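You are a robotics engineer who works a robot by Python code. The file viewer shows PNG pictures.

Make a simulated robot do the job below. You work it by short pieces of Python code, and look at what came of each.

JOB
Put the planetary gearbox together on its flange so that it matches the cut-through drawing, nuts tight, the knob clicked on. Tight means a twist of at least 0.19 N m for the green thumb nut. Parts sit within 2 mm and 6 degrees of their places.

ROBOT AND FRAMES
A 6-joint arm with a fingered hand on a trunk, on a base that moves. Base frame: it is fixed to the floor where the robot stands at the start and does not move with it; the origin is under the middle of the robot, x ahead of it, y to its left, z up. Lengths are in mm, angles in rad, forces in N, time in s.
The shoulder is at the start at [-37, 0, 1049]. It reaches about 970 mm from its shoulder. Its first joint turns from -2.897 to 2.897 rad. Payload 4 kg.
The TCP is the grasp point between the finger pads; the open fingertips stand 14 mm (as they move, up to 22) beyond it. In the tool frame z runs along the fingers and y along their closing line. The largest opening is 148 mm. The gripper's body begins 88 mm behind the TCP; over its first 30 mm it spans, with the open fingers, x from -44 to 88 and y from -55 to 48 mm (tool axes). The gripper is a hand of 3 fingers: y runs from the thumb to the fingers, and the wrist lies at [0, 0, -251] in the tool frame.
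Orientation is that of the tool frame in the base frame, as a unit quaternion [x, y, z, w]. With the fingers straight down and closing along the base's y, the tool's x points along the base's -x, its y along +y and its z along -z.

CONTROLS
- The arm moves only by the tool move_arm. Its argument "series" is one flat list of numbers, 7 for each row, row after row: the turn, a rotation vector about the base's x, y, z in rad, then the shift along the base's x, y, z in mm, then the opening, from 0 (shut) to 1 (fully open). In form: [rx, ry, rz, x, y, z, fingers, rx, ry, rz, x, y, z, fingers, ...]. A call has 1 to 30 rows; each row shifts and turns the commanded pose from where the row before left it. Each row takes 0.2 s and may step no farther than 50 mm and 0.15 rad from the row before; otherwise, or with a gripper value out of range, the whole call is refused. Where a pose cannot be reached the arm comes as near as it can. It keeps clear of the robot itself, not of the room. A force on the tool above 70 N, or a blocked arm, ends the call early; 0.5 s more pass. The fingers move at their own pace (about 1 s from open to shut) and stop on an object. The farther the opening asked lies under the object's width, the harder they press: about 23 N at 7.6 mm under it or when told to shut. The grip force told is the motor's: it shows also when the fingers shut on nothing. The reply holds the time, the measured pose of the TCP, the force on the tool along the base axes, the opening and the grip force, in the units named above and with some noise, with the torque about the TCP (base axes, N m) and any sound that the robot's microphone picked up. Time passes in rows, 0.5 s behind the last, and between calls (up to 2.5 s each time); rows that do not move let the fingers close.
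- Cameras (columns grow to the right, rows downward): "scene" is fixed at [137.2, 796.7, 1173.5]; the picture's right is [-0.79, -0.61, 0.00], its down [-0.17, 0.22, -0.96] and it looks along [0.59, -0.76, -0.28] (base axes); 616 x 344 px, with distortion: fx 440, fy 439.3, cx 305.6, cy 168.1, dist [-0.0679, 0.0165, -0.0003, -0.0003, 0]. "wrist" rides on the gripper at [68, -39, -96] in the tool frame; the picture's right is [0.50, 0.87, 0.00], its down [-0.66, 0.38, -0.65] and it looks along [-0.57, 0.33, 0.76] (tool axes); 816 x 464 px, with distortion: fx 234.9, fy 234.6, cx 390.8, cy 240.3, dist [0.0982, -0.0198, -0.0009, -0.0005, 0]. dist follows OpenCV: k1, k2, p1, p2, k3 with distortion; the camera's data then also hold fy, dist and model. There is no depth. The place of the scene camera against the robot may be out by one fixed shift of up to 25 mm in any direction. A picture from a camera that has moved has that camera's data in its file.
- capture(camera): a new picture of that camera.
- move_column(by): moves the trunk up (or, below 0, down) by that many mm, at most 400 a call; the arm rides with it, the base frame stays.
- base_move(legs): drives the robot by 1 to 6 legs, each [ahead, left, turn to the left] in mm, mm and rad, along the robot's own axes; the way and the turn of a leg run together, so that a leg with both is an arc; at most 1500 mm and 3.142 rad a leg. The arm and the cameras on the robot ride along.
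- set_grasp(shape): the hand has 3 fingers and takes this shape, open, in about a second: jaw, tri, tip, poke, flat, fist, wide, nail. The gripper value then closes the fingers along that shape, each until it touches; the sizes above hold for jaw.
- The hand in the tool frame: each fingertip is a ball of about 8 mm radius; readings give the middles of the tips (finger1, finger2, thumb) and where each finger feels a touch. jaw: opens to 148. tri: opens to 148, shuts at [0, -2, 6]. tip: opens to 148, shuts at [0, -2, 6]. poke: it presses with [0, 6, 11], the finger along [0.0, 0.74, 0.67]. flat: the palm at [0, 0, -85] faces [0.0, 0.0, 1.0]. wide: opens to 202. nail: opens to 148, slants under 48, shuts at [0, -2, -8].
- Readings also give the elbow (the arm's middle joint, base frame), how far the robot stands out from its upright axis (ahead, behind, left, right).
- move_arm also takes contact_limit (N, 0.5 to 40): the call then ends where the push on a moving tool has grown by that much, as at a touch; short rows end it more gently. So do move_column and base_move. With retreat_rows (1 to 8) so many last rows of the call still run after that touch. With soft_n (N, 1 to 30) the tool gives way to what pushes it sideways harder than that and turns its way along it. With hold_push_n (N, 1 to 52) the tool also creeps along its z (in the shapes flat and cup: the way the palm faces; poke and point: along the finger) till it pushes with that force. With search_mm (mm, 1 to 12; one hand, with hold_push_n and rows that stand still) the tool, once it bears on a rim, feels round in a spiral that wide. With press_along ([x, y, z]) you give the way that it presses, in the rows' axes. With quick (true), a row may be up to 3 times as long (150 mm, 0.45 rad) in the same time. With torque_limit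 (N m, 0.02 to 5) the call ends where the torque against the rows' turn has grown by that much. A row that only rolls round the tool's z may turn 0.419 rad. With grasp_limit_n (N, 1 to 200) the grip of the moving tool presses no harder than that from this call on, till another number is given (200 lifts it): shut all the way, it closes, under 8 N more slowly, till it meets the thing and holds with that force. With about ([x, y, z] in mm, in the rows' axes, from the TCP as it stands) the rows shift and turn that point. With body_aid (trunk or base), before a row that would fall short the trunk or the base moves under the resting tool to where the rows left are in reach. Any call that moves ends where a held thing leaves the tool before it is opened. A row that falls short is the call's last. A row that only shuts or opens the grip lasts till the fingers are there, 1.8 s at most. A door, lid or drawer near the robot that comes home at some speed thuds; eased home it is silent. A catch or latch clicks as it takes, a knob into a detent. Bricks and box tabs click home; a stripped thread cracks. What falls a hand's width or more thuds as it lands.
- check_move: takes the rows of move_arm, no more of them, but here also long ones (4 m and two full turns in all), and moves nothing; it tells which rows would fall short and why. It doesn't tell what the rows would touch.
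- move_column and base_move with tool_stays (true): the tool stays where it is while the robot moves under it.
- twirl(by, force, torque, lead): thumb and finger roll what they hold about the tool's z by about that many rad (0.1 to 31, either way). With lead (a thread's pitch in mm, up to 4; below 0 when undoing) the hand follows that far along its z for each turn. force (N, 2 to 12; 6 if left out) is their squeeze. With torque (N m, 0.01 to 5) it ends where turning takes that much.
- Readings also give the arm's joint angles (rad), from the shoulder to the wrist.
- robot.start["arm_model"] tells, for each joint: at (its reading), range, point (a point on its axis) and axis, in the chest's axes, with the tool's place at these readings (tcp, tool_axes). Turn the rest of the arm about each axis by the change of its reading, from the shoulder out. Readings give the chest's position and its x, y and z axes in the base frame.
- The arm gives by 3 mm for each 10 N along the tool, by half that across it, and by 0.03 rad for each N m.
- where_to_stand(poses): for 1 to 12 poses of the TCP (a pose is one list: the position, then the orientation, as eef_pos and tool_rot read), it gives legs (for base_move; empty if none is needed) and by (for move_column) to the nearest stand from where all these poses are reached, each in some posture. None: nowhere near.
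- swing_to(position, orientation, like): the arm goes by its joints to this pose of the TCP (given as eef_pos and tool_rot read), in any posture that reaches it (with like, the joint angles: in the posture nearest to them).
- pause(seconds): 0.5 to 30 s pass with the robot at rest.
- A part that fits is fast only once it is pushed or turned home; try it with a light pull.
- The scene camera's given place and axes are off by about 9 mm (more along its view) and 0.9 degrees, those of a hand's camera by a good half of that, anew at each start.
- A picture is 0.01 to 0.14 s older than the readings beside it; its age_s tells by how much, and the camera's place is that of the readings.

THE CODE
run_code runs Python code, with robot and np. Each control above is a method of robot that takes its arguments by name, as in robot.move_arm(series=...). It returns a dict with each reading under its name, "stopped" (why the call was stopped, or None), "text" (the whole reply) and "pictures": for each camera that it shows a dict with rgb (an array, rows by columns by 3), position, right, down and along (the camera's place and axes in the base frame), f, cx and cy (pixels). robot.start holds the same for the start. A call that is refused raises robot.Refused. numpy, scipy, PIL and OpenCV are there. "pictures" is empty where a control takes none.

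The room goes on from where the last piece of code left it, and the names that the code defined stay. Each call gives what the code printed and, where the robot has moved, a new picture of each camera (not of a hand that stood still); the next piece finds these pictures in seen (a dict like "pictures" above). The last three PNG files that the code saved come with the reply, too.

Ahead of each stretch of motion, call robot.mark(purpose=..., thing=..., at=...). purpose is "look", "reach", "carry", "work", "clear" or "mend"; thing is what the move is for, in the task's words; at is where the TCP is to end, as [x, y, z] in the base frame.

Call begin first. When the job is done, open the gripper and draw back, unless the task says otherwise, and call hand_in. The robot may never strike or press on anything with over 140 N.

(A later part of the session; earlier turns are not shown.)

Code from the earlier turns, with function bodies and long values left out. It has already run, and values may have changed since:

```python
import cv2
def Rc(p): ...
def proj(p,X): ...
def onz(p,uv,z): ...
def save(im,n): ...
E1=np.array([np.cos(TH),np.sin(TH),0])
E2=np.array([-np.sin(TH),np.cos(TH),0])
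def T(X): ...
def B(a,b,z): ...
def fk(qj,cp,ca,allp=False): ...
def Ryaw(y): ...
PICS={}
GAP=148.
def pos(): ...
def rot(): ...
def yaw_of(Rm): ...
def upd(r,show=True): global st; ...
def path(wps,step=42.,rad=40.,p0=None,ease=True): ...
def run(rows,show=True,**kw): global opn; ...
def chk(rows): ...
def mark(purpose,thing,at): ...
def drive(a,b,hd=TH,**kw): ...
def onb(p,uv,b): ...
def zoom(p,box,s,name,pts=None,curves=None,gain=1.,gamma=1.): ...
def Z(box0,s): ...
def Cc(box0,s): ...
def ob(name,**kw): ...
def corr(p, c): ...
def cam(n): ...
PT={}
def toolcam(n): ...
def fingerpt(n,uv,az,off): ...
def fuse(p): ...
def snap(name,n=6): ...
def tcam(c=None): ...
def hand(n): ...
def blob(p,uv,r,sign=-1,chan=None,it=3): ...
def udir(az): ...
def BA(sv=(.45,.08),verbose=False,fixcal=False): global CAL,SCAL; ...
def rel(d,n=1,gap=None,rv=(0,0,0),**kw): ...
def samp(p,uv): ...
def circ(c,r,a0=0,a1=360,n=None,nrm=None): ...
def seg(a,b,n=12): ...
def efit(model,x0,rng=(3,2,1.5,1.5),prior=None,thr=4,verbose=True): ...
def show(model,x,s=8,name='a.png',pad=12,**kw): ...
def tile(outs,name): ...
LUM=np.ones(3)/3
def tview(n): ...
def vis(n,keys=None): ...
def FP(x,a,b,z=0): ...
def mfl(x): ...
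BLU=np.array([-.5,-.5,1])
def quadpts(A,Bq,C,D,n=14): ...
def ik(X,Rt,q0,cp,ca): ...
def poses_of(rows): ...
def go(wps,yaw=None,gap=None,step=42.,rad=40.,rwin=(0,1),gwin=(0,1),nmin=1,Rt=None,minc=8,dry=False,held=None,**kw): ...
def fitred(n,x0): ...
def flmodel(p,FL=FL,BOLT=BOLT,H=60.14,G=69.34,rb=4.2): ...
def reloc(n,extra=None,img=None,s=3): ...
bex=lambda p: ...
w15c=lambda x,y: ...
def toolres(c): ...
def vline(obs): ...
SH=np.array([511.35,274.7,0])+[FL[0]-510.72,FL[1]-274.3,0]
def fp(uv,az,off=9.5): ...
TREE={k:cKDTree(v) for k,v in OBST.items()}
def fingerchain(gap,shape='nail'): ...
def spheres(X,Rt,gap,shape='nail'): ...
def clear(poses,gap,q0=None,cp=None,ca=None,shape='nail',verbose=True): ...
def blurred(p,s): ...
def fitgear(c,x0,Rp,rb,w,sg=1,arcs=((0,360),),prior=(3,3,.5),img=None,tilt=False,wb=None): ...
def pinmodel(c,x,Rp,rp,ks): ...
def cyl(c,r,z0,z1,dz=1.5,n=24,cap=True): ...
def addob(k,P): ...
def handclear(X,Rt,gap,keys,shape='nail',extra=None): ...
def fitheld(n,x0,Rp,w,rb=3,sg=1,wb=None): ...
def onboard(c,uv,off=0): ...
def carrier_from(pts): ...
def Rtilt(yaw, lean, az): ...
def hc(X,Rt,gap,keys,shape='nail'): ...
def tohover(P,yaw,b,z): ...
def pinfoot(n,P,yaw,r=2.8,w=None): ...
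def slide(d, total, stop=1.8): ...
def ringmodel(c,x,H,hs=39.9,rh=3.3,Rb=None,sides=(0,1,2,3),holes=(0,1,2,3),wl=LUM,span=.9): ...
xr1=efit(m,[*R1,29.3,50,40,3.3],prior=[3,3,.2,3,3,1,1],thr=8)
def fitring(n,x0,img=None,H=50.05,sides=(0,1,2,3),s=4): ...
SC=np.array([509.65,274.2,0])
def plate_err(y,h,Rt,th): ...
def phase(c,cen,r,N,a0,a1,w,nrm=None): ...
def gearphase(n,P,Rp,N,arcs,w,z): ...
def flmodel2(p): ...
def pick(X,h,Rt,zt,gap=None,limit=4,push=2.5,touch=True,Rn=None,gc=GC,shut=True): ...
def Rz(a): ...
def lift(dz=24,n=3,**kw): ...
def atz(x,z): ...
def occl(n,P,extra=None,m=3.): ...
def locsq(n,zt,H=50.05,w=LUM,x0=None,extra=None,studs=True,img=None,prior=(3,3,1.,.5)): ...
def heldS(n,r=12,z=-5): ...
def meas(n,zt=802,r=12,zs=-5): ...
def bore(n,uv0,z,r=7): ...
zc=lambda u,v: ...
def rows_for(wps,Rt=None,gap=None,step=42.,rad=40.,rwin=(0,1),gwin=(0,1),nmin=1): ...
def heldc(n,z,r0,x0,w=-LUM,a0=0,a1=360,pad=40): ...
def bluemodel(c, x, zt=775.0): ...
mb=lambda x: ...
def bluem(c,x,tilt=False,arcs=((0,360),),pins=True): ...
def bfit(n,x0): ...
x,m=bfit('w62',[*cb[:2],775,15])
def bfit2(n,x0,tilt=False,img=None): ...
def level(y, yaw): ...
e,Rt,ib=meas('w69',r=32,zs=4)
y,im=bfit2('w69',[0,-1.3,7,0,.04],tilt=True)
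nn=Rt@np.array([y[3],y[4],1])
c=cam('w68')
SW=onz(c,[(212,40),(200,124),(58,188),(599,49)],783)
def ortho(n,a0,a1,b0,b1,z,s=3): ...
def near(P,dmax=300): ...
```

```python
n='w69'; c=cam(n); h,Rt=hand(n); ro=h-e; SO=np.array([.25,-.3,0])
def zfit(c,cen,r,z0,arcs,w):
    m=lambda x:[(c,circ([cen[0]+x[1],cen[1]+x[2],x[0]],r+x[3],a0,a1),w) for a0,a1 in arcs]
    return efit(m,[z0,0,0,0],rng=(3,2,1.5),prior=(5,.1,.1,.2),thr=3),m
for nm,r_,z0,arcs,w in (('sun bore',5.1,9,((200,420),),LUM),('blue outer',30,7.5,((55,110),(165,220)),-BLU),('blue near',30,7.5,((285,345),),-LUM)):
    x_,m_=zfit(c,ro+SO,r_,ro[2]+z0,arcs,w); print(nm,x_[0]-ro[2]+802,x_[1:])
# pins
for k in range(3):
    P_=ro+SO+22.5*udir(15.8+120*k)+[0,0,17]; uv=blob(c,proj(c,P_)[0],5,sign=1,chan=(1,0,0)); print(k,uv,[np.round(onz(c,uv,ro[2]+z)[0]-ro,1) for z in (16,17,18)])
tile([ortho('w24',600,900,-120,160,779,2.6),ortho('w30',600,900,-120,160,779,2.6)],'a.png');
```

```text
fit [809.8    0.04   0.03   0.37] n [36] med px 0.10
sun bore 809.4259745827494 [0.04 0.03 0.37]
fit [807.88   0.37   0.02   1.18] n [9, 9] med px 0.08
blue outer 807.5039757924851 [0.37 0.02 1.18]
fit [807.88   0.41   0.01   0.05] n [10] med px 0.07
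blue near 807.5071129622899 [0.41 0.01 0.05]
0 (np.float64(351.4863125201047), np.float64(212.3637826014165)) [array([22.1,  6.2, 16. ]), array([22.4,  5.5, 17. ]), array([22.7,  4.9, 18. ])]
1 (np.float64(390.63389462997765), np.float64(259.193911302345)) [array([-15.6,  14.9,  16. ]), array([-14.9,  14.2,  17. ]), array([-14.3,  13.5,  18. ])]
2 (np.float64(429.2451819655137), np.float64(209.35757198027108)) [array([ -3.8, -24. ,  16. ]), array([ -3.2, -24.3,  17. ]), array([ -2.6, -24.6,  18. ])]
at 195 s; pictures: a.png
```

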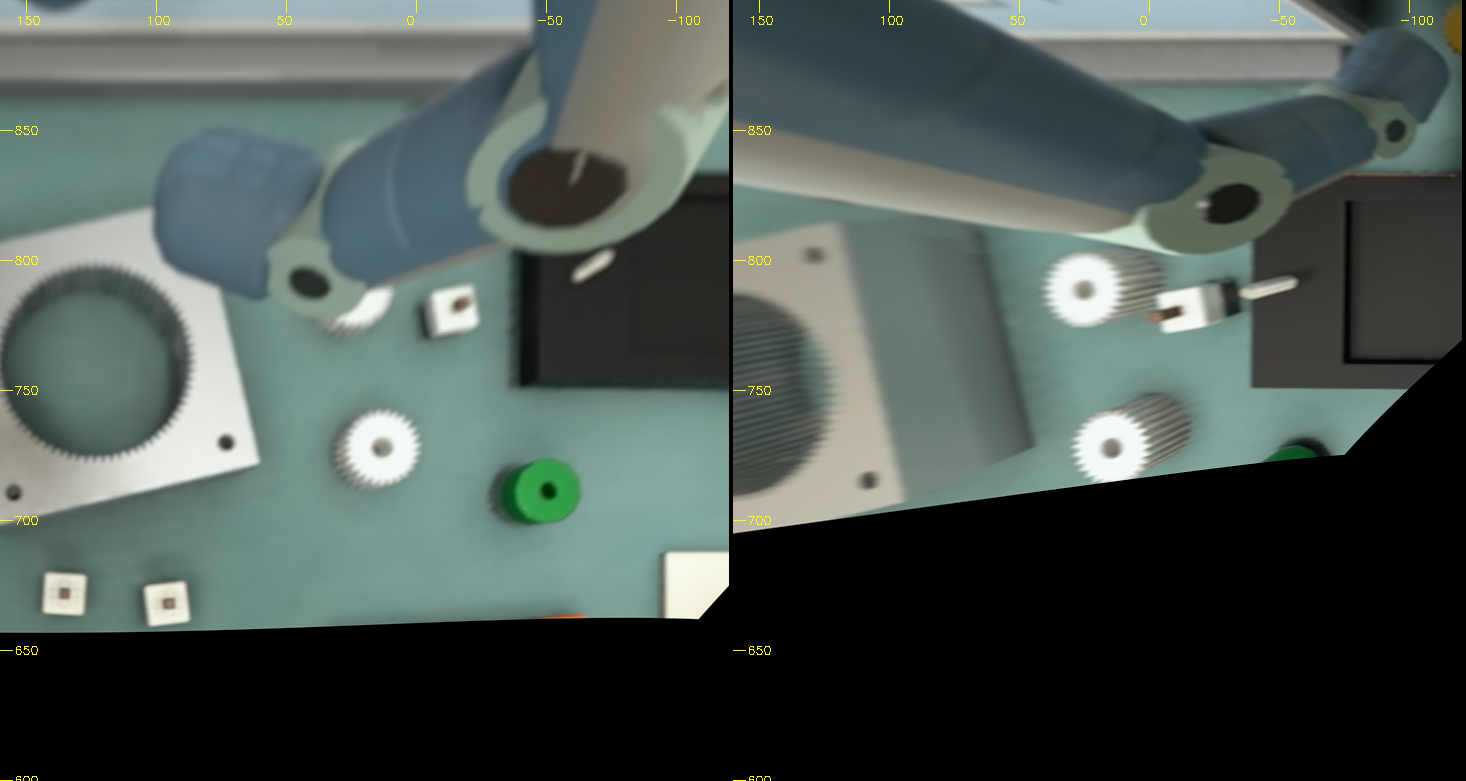

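```python
def box(c,yaw,hx,hy,z0,z1,st_=1.5):
    u=udir(yaw);v=udir(yaw+90); c=np.r_[c[:2],0]
    xs=np.linspace(-hx,hx,int(2*hx/st_)+2); ys=np.linspace(-hy,hy,int(2*hy/st_)+2); zs=np.linspace(z0,z1,int((z1-z0)/st_)+2)
    P=[c+a*u+b*v+[0,0,z1] for a in xs for b in ys]
    P+=[c+a*u+s*hy*v+[0,0,z] for a in xs for s in (-1,1) for z in zs]+[c+s*hx*u+b*v+[0,0,z] for b in ys for s in (-1,1) for z in zs]
    return np.array(P)
def rmob(*ks):
    for k in ks: TREE.pop(k,None)
addob('ring2',box(xr1,xr1[3],50,50,769.3,790.6))
addob('nutB',cyl(B(710.6,-47.6,0),12.5,769.3,782.5)); addob('nutC',cyl(PT['nutC'],12.5,769.3,782.5)); addob('nutA',cyl(PT['nutA'],12.5,769.3,782.5))
for k in ('wp1','wp2','wp3'): addob(k,cyl(PT[k],14.5,769.3,779.4))
sws=[(781,-13),(667.9,96.1),(671.6,135.4),(740.1,219.7),(527.1,19.5)]
addob('sw',np.vstack([np.vstack([box(B(a,b,0),18,8.5,8.5,769.3,779.5),cyl(B(a,b,0),2.5,779,784)]) for a,b in sws]))
lc=(PT['lidh2']+PT['lidh4'])/2; addob('lid',np.vstack([box(lc,16+5,50,50,769.3,775.4),cyl(lc,15,775,788)]))
print(T(lc))
def scan(P,gap,keys,yaws,z=769.5,ln=0,az=180):
    for yw in yaws:
        R_=Rtilt(yw,ln,az); o=handclear(np.r_[P[:2],z],R_,gap,keys); print(yw,min(o.values()),{k:v for k,v in o.items() if v<12})
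print('wp1'); scan(PT['wp1'],35,['ring2','nutB','wp2','sw','lid','tray'],range(-14,106,10))
print('wp2'); scan(PT['wp2'],35,['ring2','nutB','sw','drawing','tray'],range(-14,106,10))
print('wp3'); scan(PT['wp3'],35,['nutC','sunI','drawing','tray','wall'],range(-14,106,10))
```

```text
[609.8 -23.1 775.3]
wp1
-14 -3.1 {'ring2': 7.8, 'nutB': -0.6, 'wp2': -3.1, 'sw': 8.6}
-4 -4.3 {'nutB': -4.3, 'wp2': -3.9}
6 -4.0 {'nutB': -4.0, 'wp2': -3.0}
16 0.6 {'nutB': 0.6, 'wp2': 1.7}
26 7.3 {'nutB': 7.3, 'wp2': 8.8, 'tray': 10.0}
36 6.9 {'ring2': 11.0, 'tray': 6.9}
46 4.5 {'ring2': 4.5, 'tray': 8.8}
56 -0.5 {'ring2': -0.5, 'sw': 6.1}
66 -4.3 {'ring2': -4.3, 'sw': 0.8}
76 -6.8 {'ring2': -6.8, 'sw': -2.8}
86 -7.8 {'ring2': -7.8, 'wp2': 7.8, 'sw': -3.9}
96 -0.7 {'ring2': -0.7, 'nutB': 5.9, 'wp2': 1.1, 'sw': 1.4}
wp2
-14 -9.0 {'ring2': -2.3, 'sw': -9.0}
-4 -9.6 {'ring2': 0.5, 'sw': -9.6}
6 -9.6 {'ring2': 4.8, 'sw': -9.6}
16 -9.4 {'ring2': 10.5, 'sw': -9.4, 'tray': 11.8}
26 -5.4 {'sw': -5.4}
36 -0.7 {'sw': -0.7}
46 3.9 {'ring2': 8.4, 'sw': 3.9}
56 3.1 {'ring2': 3.1, 'sw': 8.5}
66 -0.7 {'ring2': -0.7, 'sw': 10.7}
76 -3.0 {'ring2': -3.0, 'sw': 5.9}
86 -4.2 {'ring2': -4.2, 'sw': 0.8}
96 -4.8 {'ring2': -3.9, 'sw': -4.8}
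wp3
-14 7.4 {'tray': 7.4, 'wall': 9.4}
-4 1.1 {'tray': 1.1, 'wall': 10.4}
6 -4.0 {'tray': -4.0}
16 -6.3 {'tray': -6.3}
26 -7.6 {'tray': -7.6}
36 -8.0 {'nutC': 11.1, 'tray': -8.0}
46 -8.4 {'nutC': 4.7, 'tray': -8.4}
56 -7.9 {'nutC': 1.4, 'tray': -7.9}
66 -7.5 {'nutC': 1.6, 'tray': -7.5}
76 -6.0 {'nutC': 5.5, 'tray': -6.0}
86 0.7 {'tray': 0.7}
96 7.9 {'tray': 7.9, 'wall': 10.4}
at 195 s; pictures: none, as the robot has not moved
```

```python
X0=pos(); W=PT['wp1']; tgt=np.r_[W[:2],800]
mark('reach','white planet gear',np.r_[W[:2],769.5]); rmob('wp1')
wps=[X0+[0,0,52],np.r_[(X0[:2]*.3+W[:2]*.7),868],tgt+[0,0,30],tgt]
go(wps,yaw=30,gap=36,rwin=(.14,.9),gwin=(.2,.8),minc=1.)
p=snap('w70'); c=cam('w70'); h,Rt=hand('w70')
x,im=fitgear(c,W,13.5,4.,LUM,prior=(3,3,.4),img='a.png'); print(T(x),h)
```

```text
ik err 0.0 q [-0.75  0.6   0.    1.74 -0.2   0.67 -0.92] {'card': (49.9, 'cam', 8), 'studs': (0.5, 'finger', 0), 'tray': (28.7, 'finger', 13), 'shaft': (24.2, 'finger', 0), 'planets': (13.0, 'finger', 0), 'ring': (16.4, 'finger', 0), 'ring2': (27.4, 'finger', 13), 'nutB': (28.1, 'finger', 13), 'wp2': (30.2, 'finger', 13), 'sw': (38.0, 'finger', 13), 'lid': (38.7, 'finger', 13)}
NOT RUN 14 rows 0.5 every row is in reach
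Traceback (most recent call last):
  File "code124", line 4, in <module>
    go(wps,yaw=30,gap=36,rwin=(.14,.9),gwin=(.2,.8),minc=1.)
    ~~^^^^^^^^^^^^^^^^^^^^^^^^^^^^^^^^^^^^^^^^^^^^^^^^^^^^^^
  File "code34", line 58, in go
    if not dry: raise Exception('path check')
                ^^^^^^^^^^^^^^^^^^^^^^^^^^^^^
Exception: path check
at 195 s; pictures: scene, wrist
```

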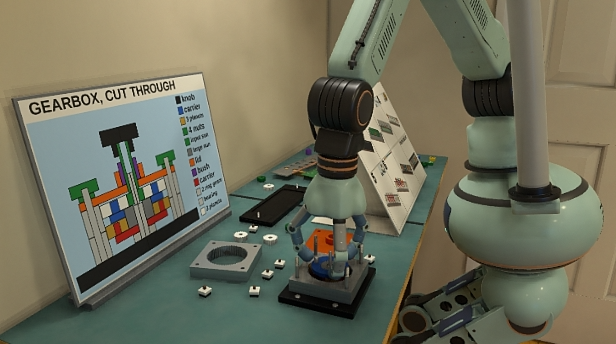

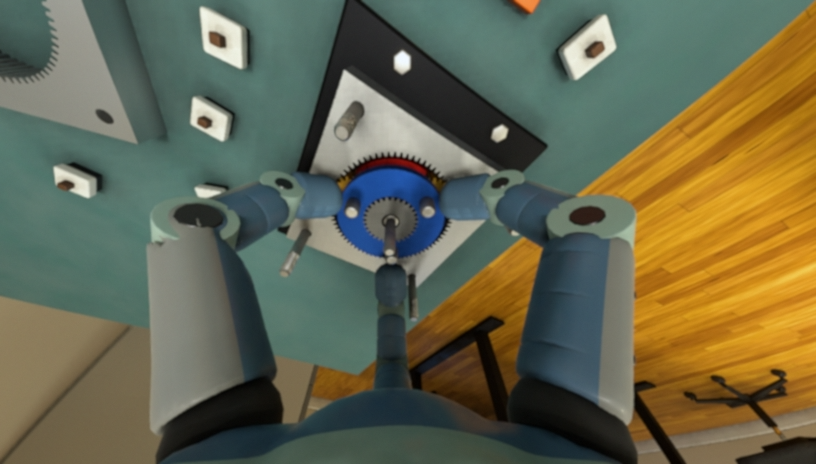

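```python
go(wps,yaw=30,gap=36,rwin=(.17,.9),gwin=(.2,.8),minc=.3)
p=snap('w70'); c=cam('w70'); h,Rt=hand('w70')
x,im=fitgear(c,W,13.5,4.,LUM,prior=(3,3,.4),img='a.png'); print(T(x),h)
```

```text
ik err 0.0 q [-0.75  0.6   0.    1.74 -0.2   0.67 -0.92] {'card': (49.4, 'cam', 9), 'studs': (0.4, 'finger', 0), 'tray': (28.7, 'finger', 14), 'shaft': (24.2, 'finger', 0), 'planets': (12.4, 'finger', 0), 'ring': (15.7, 'finger', 0), 'ring2': (27.4, 'finger', 14), 'nutB': (28.1, 'finger', 14), 'wp2': (30.2, 'finger', 14), 'sw': (38.0, 'finger', 14), 'lid': (38.7, 'finger', 14)}
t198.1 pos [696.0, 213.1, 799.7] T [727.8  13.  799.7] yaw 30.1 tilt [-0.05 -0.25] F [0.3, -0.1, 0.1] M [0.03, 0.03, 0.02] gap 35.6 grip 0.2 stop None
   > joints allow a turn about the tool's z of: [3.84, -2.094]
fit [695.71 213.57 780.01] n [54, 40] med px 0.27
[727.6  13.5 780. ] [696.16 213.   799.52]
at 198 s; pictures: scene, wrist, a.png
```

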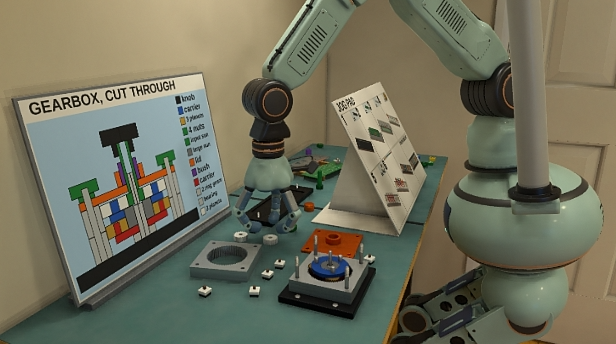

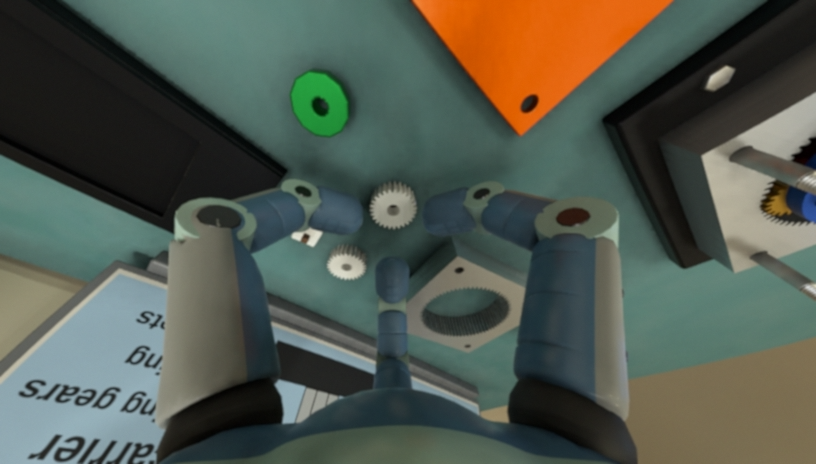

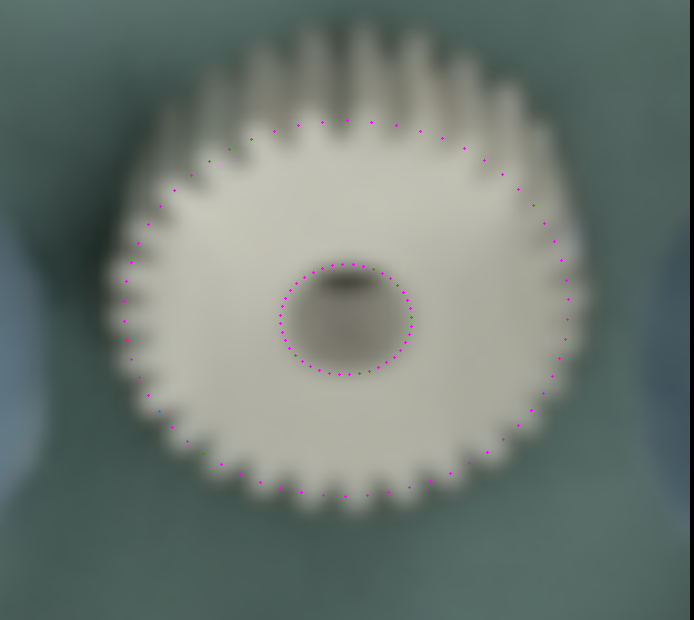

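```python
r=pick(x,h,Rt,769.7,gap=35)
p=snap('w71'); h,Rt=hand('w71')
q,o=heldc('w71',-10.1,4.,[0,-.6],pad=35); save(o,'a.png')
```

```text
correct [-0.76  1.08] down -29.81852183406545 turn [0. 0. 0.]
t200.9 pos [696.2, 213.3, 770.0] T [728.   13.1 770. ] yaw 30.2 tilt [-0.08 -0.14] F [0.2, 0.4, 1.6] M [0.03, 0.0, -0.01] gap 35.3 grip 0.1 stop stopped in row 9: the force on the tool changed by as much as was asked; the commanded pose now lies on the row's line, as far along as the tool got
   > touch: [[17.1, 12.3, 0.3], [-17.9, 11.3, -0.2], -]
   > joints allow a turn about the tool's z of: [3.84, -2.094]
   > stopped in row 9: the force on the tool changed by as much as was asked; the commanded pose now lies on the row's line, as far along as the tool got
t202.2 pos [695.4, 214.4, 771.0] T [727.6  14.4 771. ] yaw 30.2 tilt [-0.08 -0.14] F [0.5, 0.1, 3.4] M [0.03, 0.03, 0.0] gap 23.7 grip 4.1 stop None
   > mean force: [-0.21, -0.04, 1.32]
   > touch: [[12.1, 7.4, -6.3], [-14.5, 7.1, -5.3], [-0.6, -14.4, -10.0]]
   > joints allow a turn about the tool's z of: [3.84, -2.094]
[[16.1, 8.5, -9.4], [-17.3, 9.1, -9.1], [-0.5, -20.3, -8.5]]
fit [-0.19 -1.24  3.81] n [40] med px 0.09
at 202 s; pictures: scene, wrist, a.png
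```

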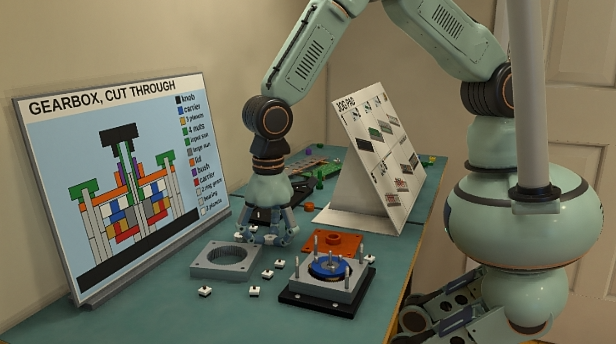

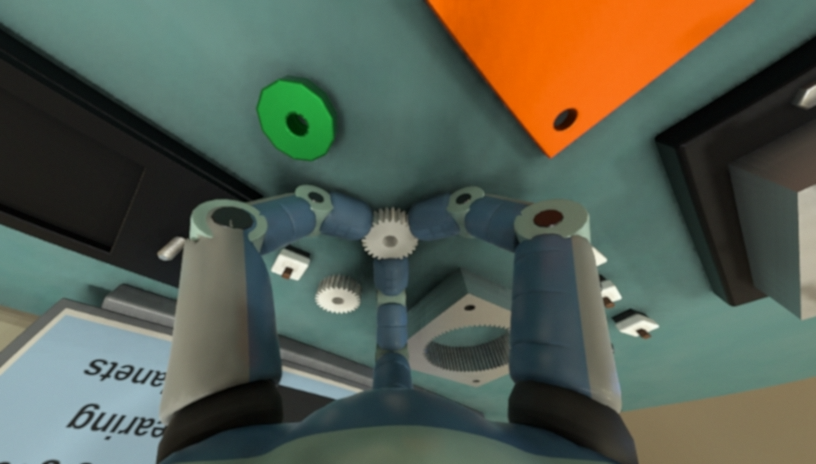

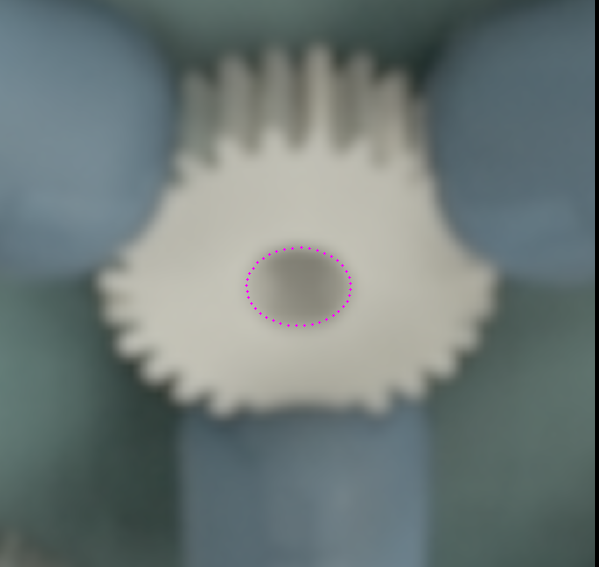

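```python
RC0=np.r_[SC[:2],802.]
BP=[np.array([.5,-.3,16.3])+22.6*udir(17.7+120*k) for k in range(3)]
addob('blue',np.vstack([cyl(RC0,30,804,809.5)]+[cyl(RC0+b,4,809,818.5) for b in (BP[0],BP[2])])); rmob('planets')
bq=np.array([-.6,-1.,0]); yw=-19; R_=Ryaw(yw); X0=pos(); tgt=np.r_[(RC0+BP[1]-R_@bq)[:2],845]
print([handclear(np.r_[tgt[:2],z],R_,g,['studs','shaft','blue']) for z,g in ((818,24),(811,24),(813,33))])
mark('carry','white planet gear',np.r_[tgt[:2],812])
wps=[X0+[0,0,60],np.r_[(X0[:2]*.5+tgt[:2]*.5),875],tgt+[0,0,26],tgt]
go(wps,yaw=yw,rwin=(.15,.85),held=24,minc=4)
e,Rt,ib=meas('w72',r=15); q,o=heldc('w72',-9.6,3.85,bq,pad=45); tile([ib,o],'a.png'); print('hand',e,'planet',e+Rt@[q[0],q[1],0],'pin',BP[1])
```

```text
[{'studs': 4.5, 'shaft': 7.6, 'blue': 7.5}, {'studs': 4.5, 'shaft': 7.6, 'blue': 0.5}, {'studs': 4.1, 'shaft': 9.8, 'blue': 2.6}]
ik err 0.0 q [-1.18  0.59  0.    1.72 -0.24  0.78  0.38] {'studs': (12.9, 'finger', 10), 'tray': (20.0, 'finger', 0), 'shaft': (15.2, 'finger', 10), 'ring': (42.0, 'finger', 10), 'ring2': (20.3, 'finger', 0), 'nutB': (17.7, 'finger', 0), 'wp2': (19.8, 'finger', 0), 'sw': (30.1, 'finger', 0), 'lid': (29.8, 'finger', 0), 'blue': (29.8, 'finger', 10)}
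t204.9 pos [493.6, 290.1, 841.1] T [554.4 142.8 841.1] yaw -19.0 tilt [ 0.19 -0.26] F [-0.3, 0.2, -0.2] M [0.02, 0.01, 0.01] gap 22.5 grip 3.8 stop None
   > touch: [[9.7, 6.0, -7.9], [-12.3, 4.6, -8.2], [0.9, -14.5, -8.1]]
   > joints allow a turn about the tool's z of: [2.618, -3.316]
fit [508.54 275.04 801.75  15.91] n [15, 18, 40, 11] med px 0.10
fit [-0.08 -1.32  3.92] n [40] med px 0.03
hand [-15.02  14.79  39.17] planet [-15.37  13.51  39.17] pin [-16.22  14.91  16.3 ]
at 205 s; pictures: scene, wrist, a.png
```

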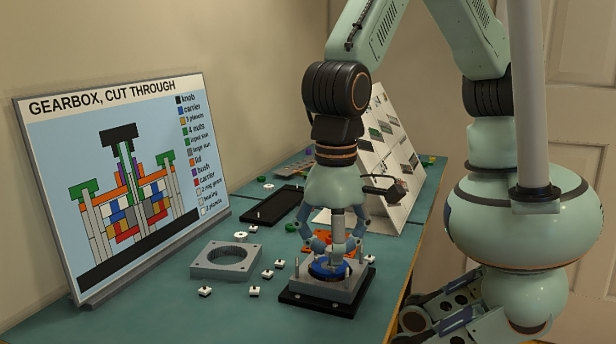

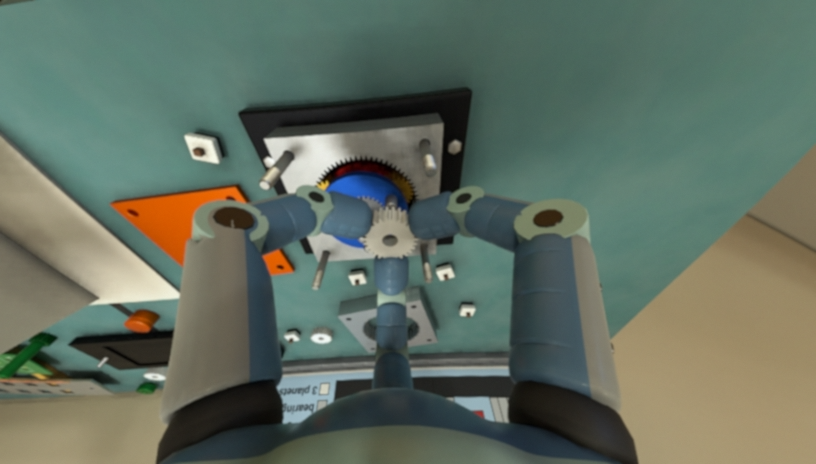

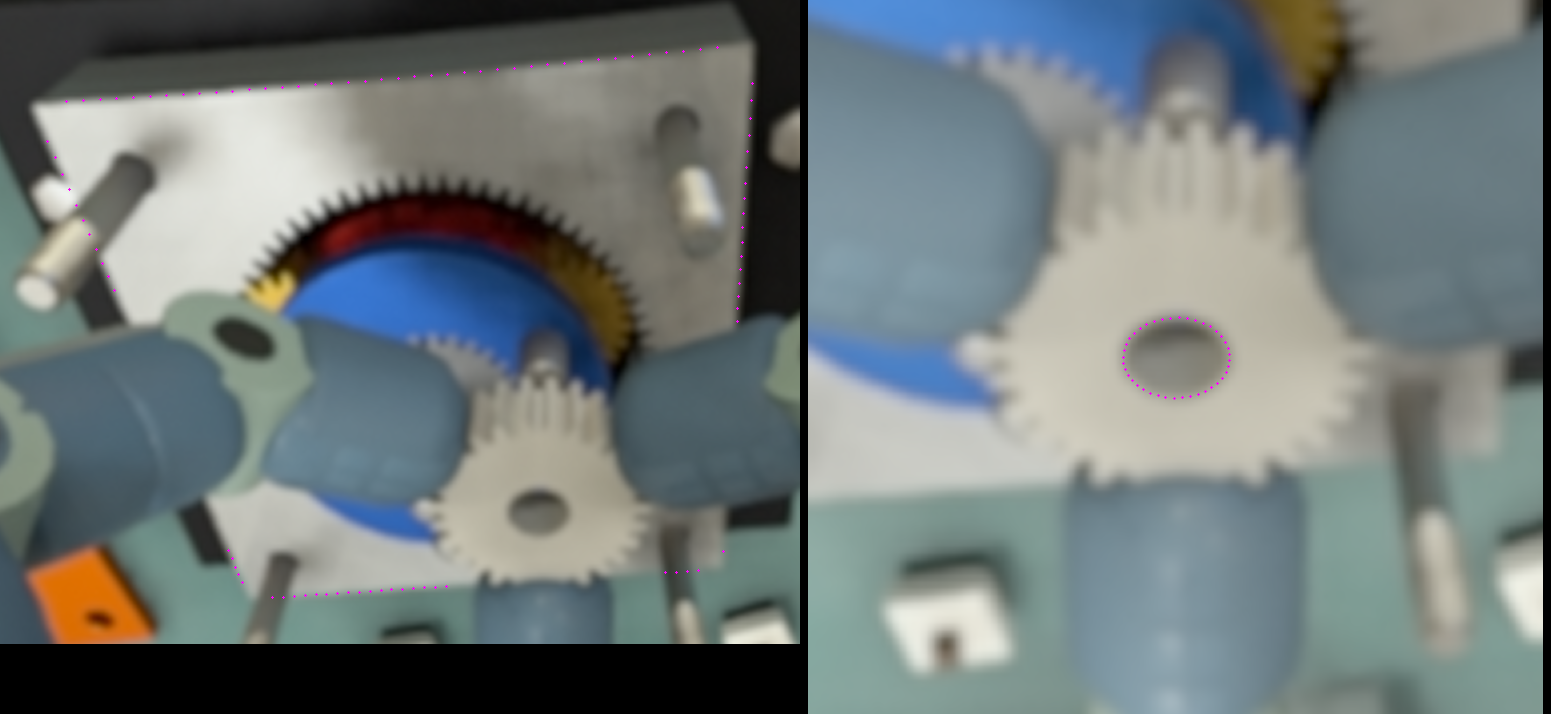

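```python
def pinfit(n,e,b,zf=7.3,r=3.9):
    c=cam(n); h,Rt=hand(n); ro=h-e; a=yaw_of(Rt)+210
    m=lambda x:[(c,circ([ro[0]+x[0],ro[1]+x[1],ro[2]+zf],r,a-85,a+85,n=20),BLU)]
    xq=efit(m,b[:2],rng=(2.5,1.5),thr=2)
    cv=[proj(c,circ(ro+[xq[0],xq[1],z],rr,n=30)[0]) for z,rr in ((zf,r),(16.3,2.9))]; u,v=cv[0].mean(0)
    return xq,zoom(c,(u-25,v-20,u+25,v+25),12,None,gamma=.8,curves=cv)
xq,o=pinfit('w72',e,BP[1]); save(o,'a.png')
c=cam('w72'); h,Rt=hand('w72'); ro=h-e
m=lambda x:[(c,circ([ro[0]+x[0],ro[1]+x[1],ro[2]+7.3],30,150,240,n=30),-LUM)]
print('carrier',efit(m,[.5,-.3],rng=(2.5,1.5),thr=2,prior=(1,1)))
pl=e+Rt@atz([q[0],q[1],-9.6],-9.0); print('planet',pl,'err',pl[:2]-xq)
```

```text
fit [-14.37  14.44] n [20] med px 0.05
fit [ 1.86 -1.37] n [27] med px 0.08
carrier [ 1.86 -1.37]
planet [-14.88  13.65  48.17] err [-0.5 -0.8]
at 205 s; pictures: a.png
```

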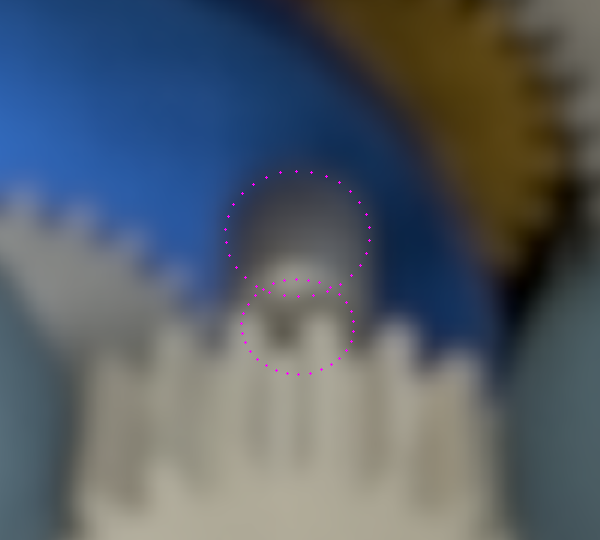

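```python
BP=[np.array([1.4,-1.3,17.2])+22.5*udir(17.0+120*k) for k in range(3)]; PIN=np.array([-14.9,14.2,17.2]); print(BP)
def down_to(e,pl,pin,zt,**kw):
    d=pin[:2]-pl[:2]; dz=zt-e[2]; print('shift',d,'dz',dz)
    return run([[0,0,0,*(d*.8),dz*.35,0],[0,0,0,*(d*.2),dz*.35,0],[0,0,0,0,0,dz*.2,0],[0,0,0,0,0,dz*.1,0]],contact_limit=2.,**kw)
down_to(e,pl,PIN,20.)
e,Rt,ib=meas('w73',r=15); q,o=heldc('w73',-9.0,3.85,q,pad=45); tile([ib,o],'a.png'); pl=e+Rt@[q[0],q[1],0]; print('hand',e,'planet',pl,'err',pl[:2]-PIN[:2])
```

```text
[array([22.92,  5.28, 17.2 ]), array([-15.06,  14.04,  17.2 ]), array([ -3.66, -23.22,  17.2 ])]
shift [-0.02  0.55] dz -19.16842848994952
t206.2 pos [494.9, 290.2, 822.0] T [555.7 142.5 822. ] yaw -18.9 tilt [ 0.19 -0.26] F [-0.1, -0.6, 0.4] M [0.0, -0.01, -0.01] gap 22.5 grip 4.4 stop None
   > touch: [[9.9, 6.2, -8.1], [-12.2, 5.4, -7.5], [0.4, -14.5, -8.2]]
   > joints allow a turn about the tool's z of: [2.618, -3.316]
fit [509.21 275.38 802.84  15.99] n [17, 17, 40, 12] med px 0.10
fit [-0.54 -1.07  3.95] n [40] med px 0.01
hand [-14.59  15.18  19.93] planet [-14.42  14.    19.93] err [ 0.48 -0.2 ]
at 206 s; pictures: scene, wrist, a.png
```

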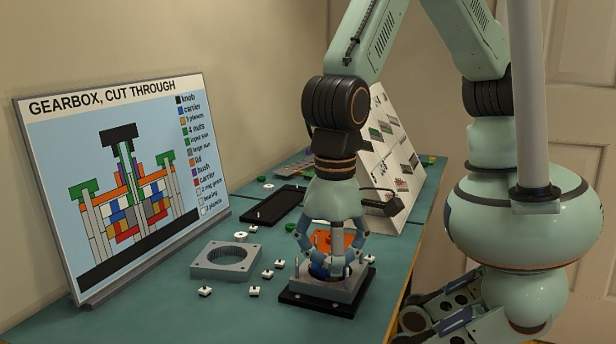

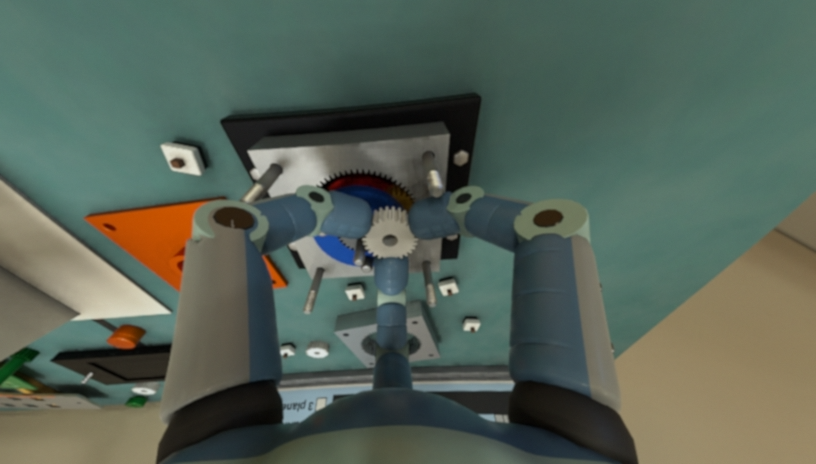

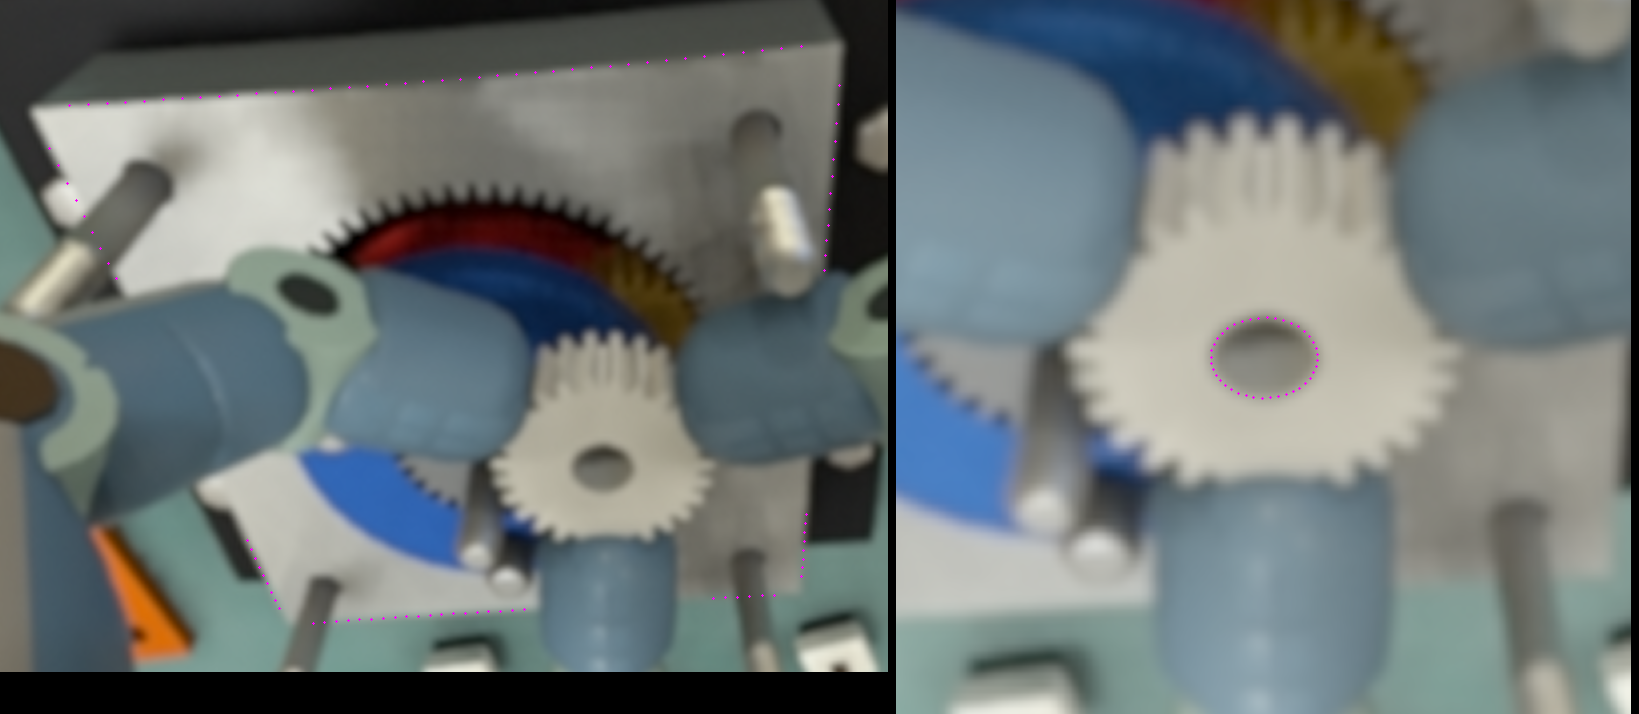

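```python
run([[0,0,0,-.45,.2,-1.1,0]]+[[0,0,0,0,0,-1.2,0]]*3+[[0,0,0,-.2,.2,-1.4,0]]*4,contact_limit=1.8)
e,Rt,ib=meas('w74',r=15); q,o=heldc('w74',-9.0,3.85,q,pad=45); tile([ib,o],'a.png'); pl=e+Rt@[q[0],q[1],0]; print('hand',e,'planet',pl,'err',pl[:2]-PIN[:2])
```

```text
t208.2 pos [492.5, 291.2, 813.0] T [553.7 144.2 813. ] yaw -18.9 tilt [ 0.09 -0.13] F [0.3, 0.2, 0.5] M [-0.03, 0.03, 0.0] gap 23.7 grip 3.6 stop None
   > touch: [[10.3, 6.5, -7.8], [-12.2, 5.0, -9.3], [1.6, -14.4, -7.6]]
   > joints allow a turn about the tool's z of: [2.618, -3.316]
fit [508.75 274.77 802.42  16.11] n [18, 18, 40, 15] med px 0.10
fit [-0.79 -1.02  4.01] n [40] med px 0.00
hand [-16.7   16.3   10.44] planet [-16.29  15.08  10.45] err [-1.39  0.88]
at 208 s; pictures: scene, wrist, a.png
```

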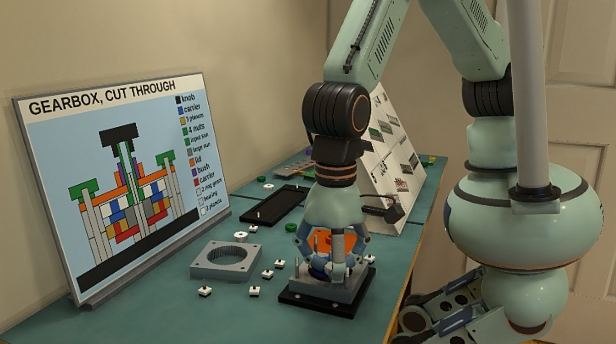

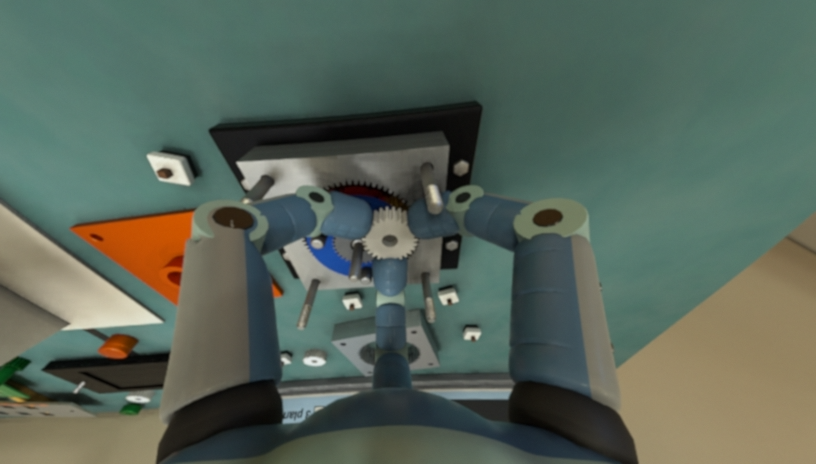

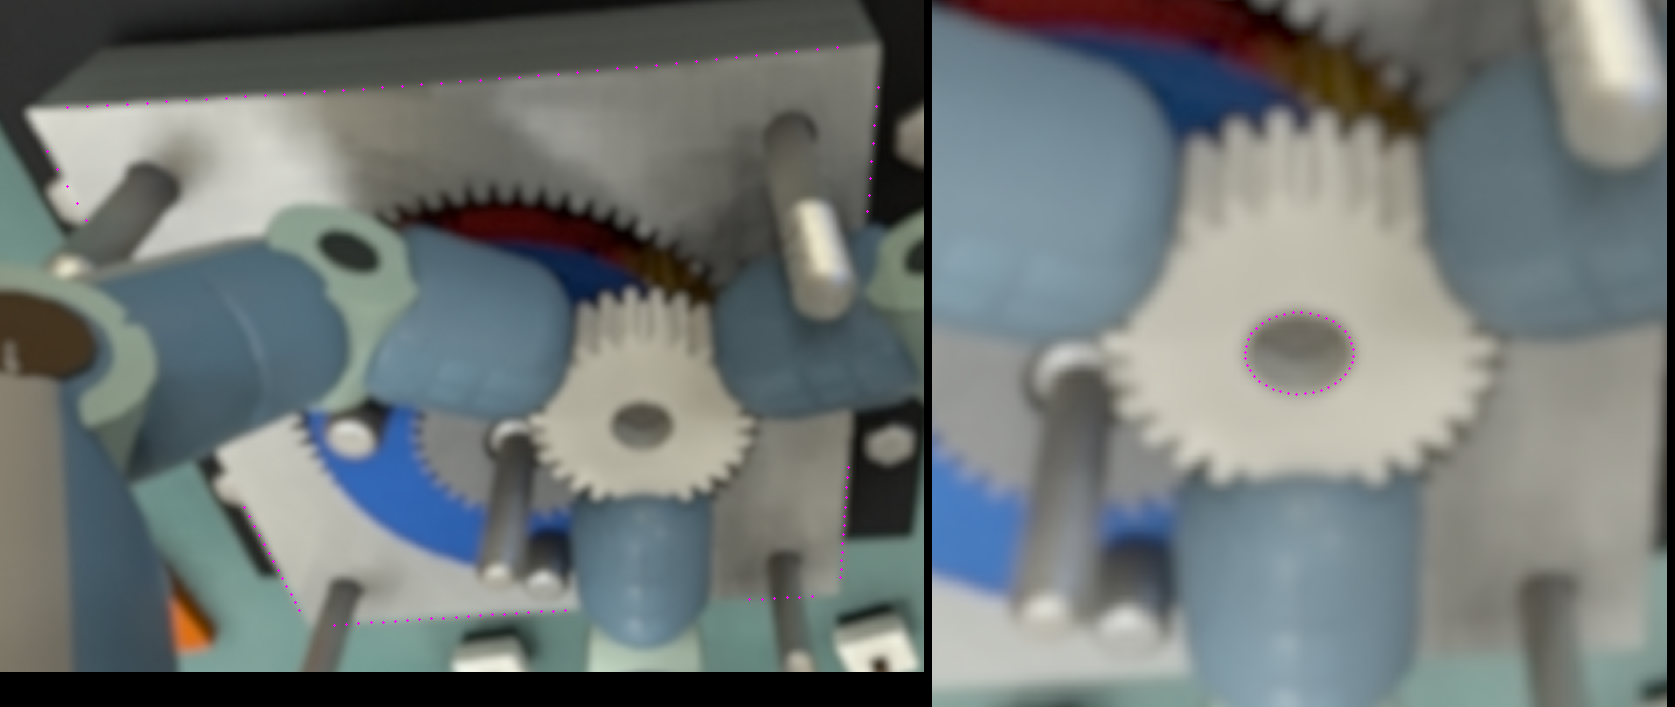

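```python
mark('clear','white planet gear',pos()+[0,0,3])
run([[0,0,0,0,0,0,31/GAP],[0,0,0,0,0,3,31/GAP]])
e,Rt,ib=meas('w75',r=15); c=cam('w75'); h,Rt=hand('w75'); ro=h-e
def pintop(n,e,b,z=17.2,r=4.5):
    c=cam(n); ro=hand(n)[0]-e; P=ro+np.r_[b[:2],z]
    if occl(n,P[None],m=2)[0]: return None
    uv=blob(c,proj(c,P)[0],r,sign=1,chan=(1,0,0)); return onz(c,uv,P[2])[0]-ro
print([pintop('w75',e,BP[k]+[-1,1,0]) for k in (0,2)])
x,im=fitgear(c,ro+[-16.2,15,18.3],13.5,4.,LUM,prior=(1,1,.3)); print(x-ro)
zoom(c,(290,165,450,295),8,'a.png',gamma=.8,pts=proj(c,[ro+BP[k]+[-1,1,0] for k in range(3)]));
```

```text
t209.6 pos [491.3, 292.4, 816.7] T [552.9 145.7 816.7] yaw -18.9 tilt [ 0.09 -0.13] F [-1.0, -0.2, 0.2] M [-0.03, 0.02, -0.01] gap 30.6 grip 0.2 stop None
   > joints allow a turn about the tool's z of: [2.618, -3.316]
fit [508.7  275.68 802.81  16.03] n [18, 18, 40, 15] med px 0.10
[array([19.75,  6.2 , 17.2 ]), None]
fit [490.93 290.43 821.98] n [50, 40] med px 0.14
[-17.77  14.75  19.17]
at 210 s; pictures: scene, wrist, a.png
```

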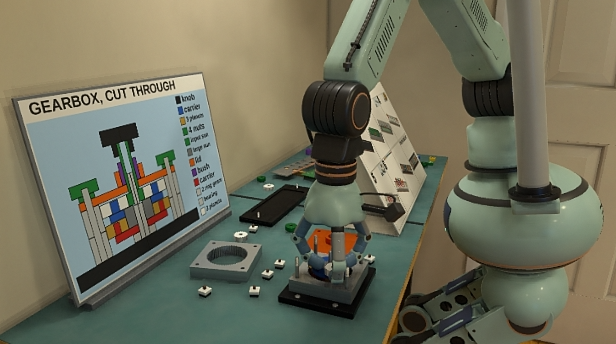

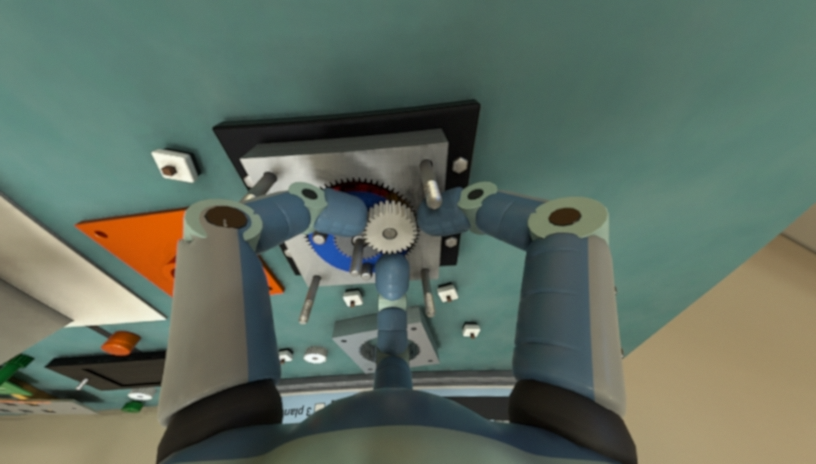

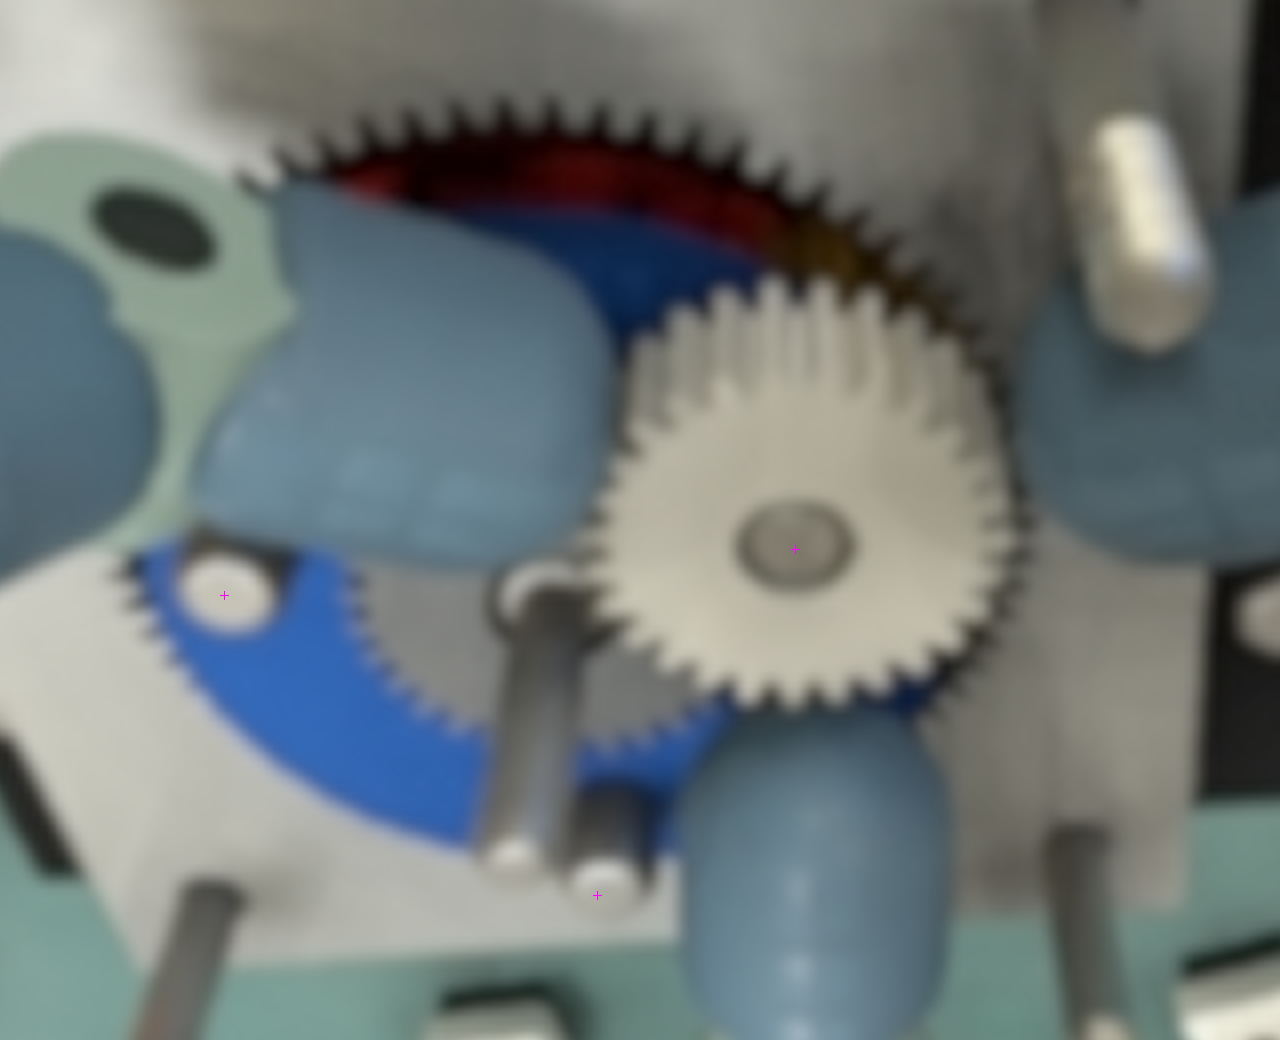

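```python
BP=[np.array([.1,-.1,17.2])+22.5*udir(17.3+120*k) for k in range(3)]
addob('blue',np.vstack([cyl(RC0,30,804,810)]+[cyl(RC0+BP[0],4,810,819.3),cyl(RC0+BP[1],13.,810,820.2)]))
X0=pos(); W=PT['wp2']; tgt=np.r_[W[:2],800]
mark('reach','white planet gear',np.r_[W[:2],769.5]); rmob('wp2')
wps=[X0+[0,0,52],np.r_[(X0[:2]*.3+W[:2]*.7),868],tgt+[0,0,30],tgt]
go(wps,yaw=51,gap=35,rwin=(.17,.9),gwin=(.2,.8),minc=2)
p=snap('w76'); c=cam('w76'); h,Rt=hand('w76')
x,im=fitgear(c,W,13.5,4.,LUM,prior=(3,3,.4)); print(T(x),h)
tile([im,ortho('w76',720,860,-60,110,779,3.5)],'a.png');
```

```text
ik err 0.0 q [-0.69  0.7   0.    1.52 -0.16  0.79 -1.39] {'studs': (4.4, 'finger', 0), 'tray': (36.4, 'finger', 13), 'shaft': (10.7, 'finger', 0), 'ring': (23.6, 'finger', 0), 'ring2': (21.8, 'finger', 13), 'sw': (23.7, 'finger', 13), 'blue': (8.5, 'finger', 0)}
t212.9 pos [753.0, 239.0, 799.0] T [789.7  22.2 799. ] yaw 50.9 tilt [ 0.1  -0.21] F [0.3, -0.3, 0.2] M [0.02, 0.0, 0.02] gap 33.7 grip 0.0 stop None
   > joints allow a turn about the tool's z of: [4.363, -1.571]
fit [751.56 239.64 780.28] n [54, 40] med px 0.29
[788.5  23.2 780.3] [752.94 238.94 798.83]
at 213 s; pictures: scene, wrist, a.png
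```

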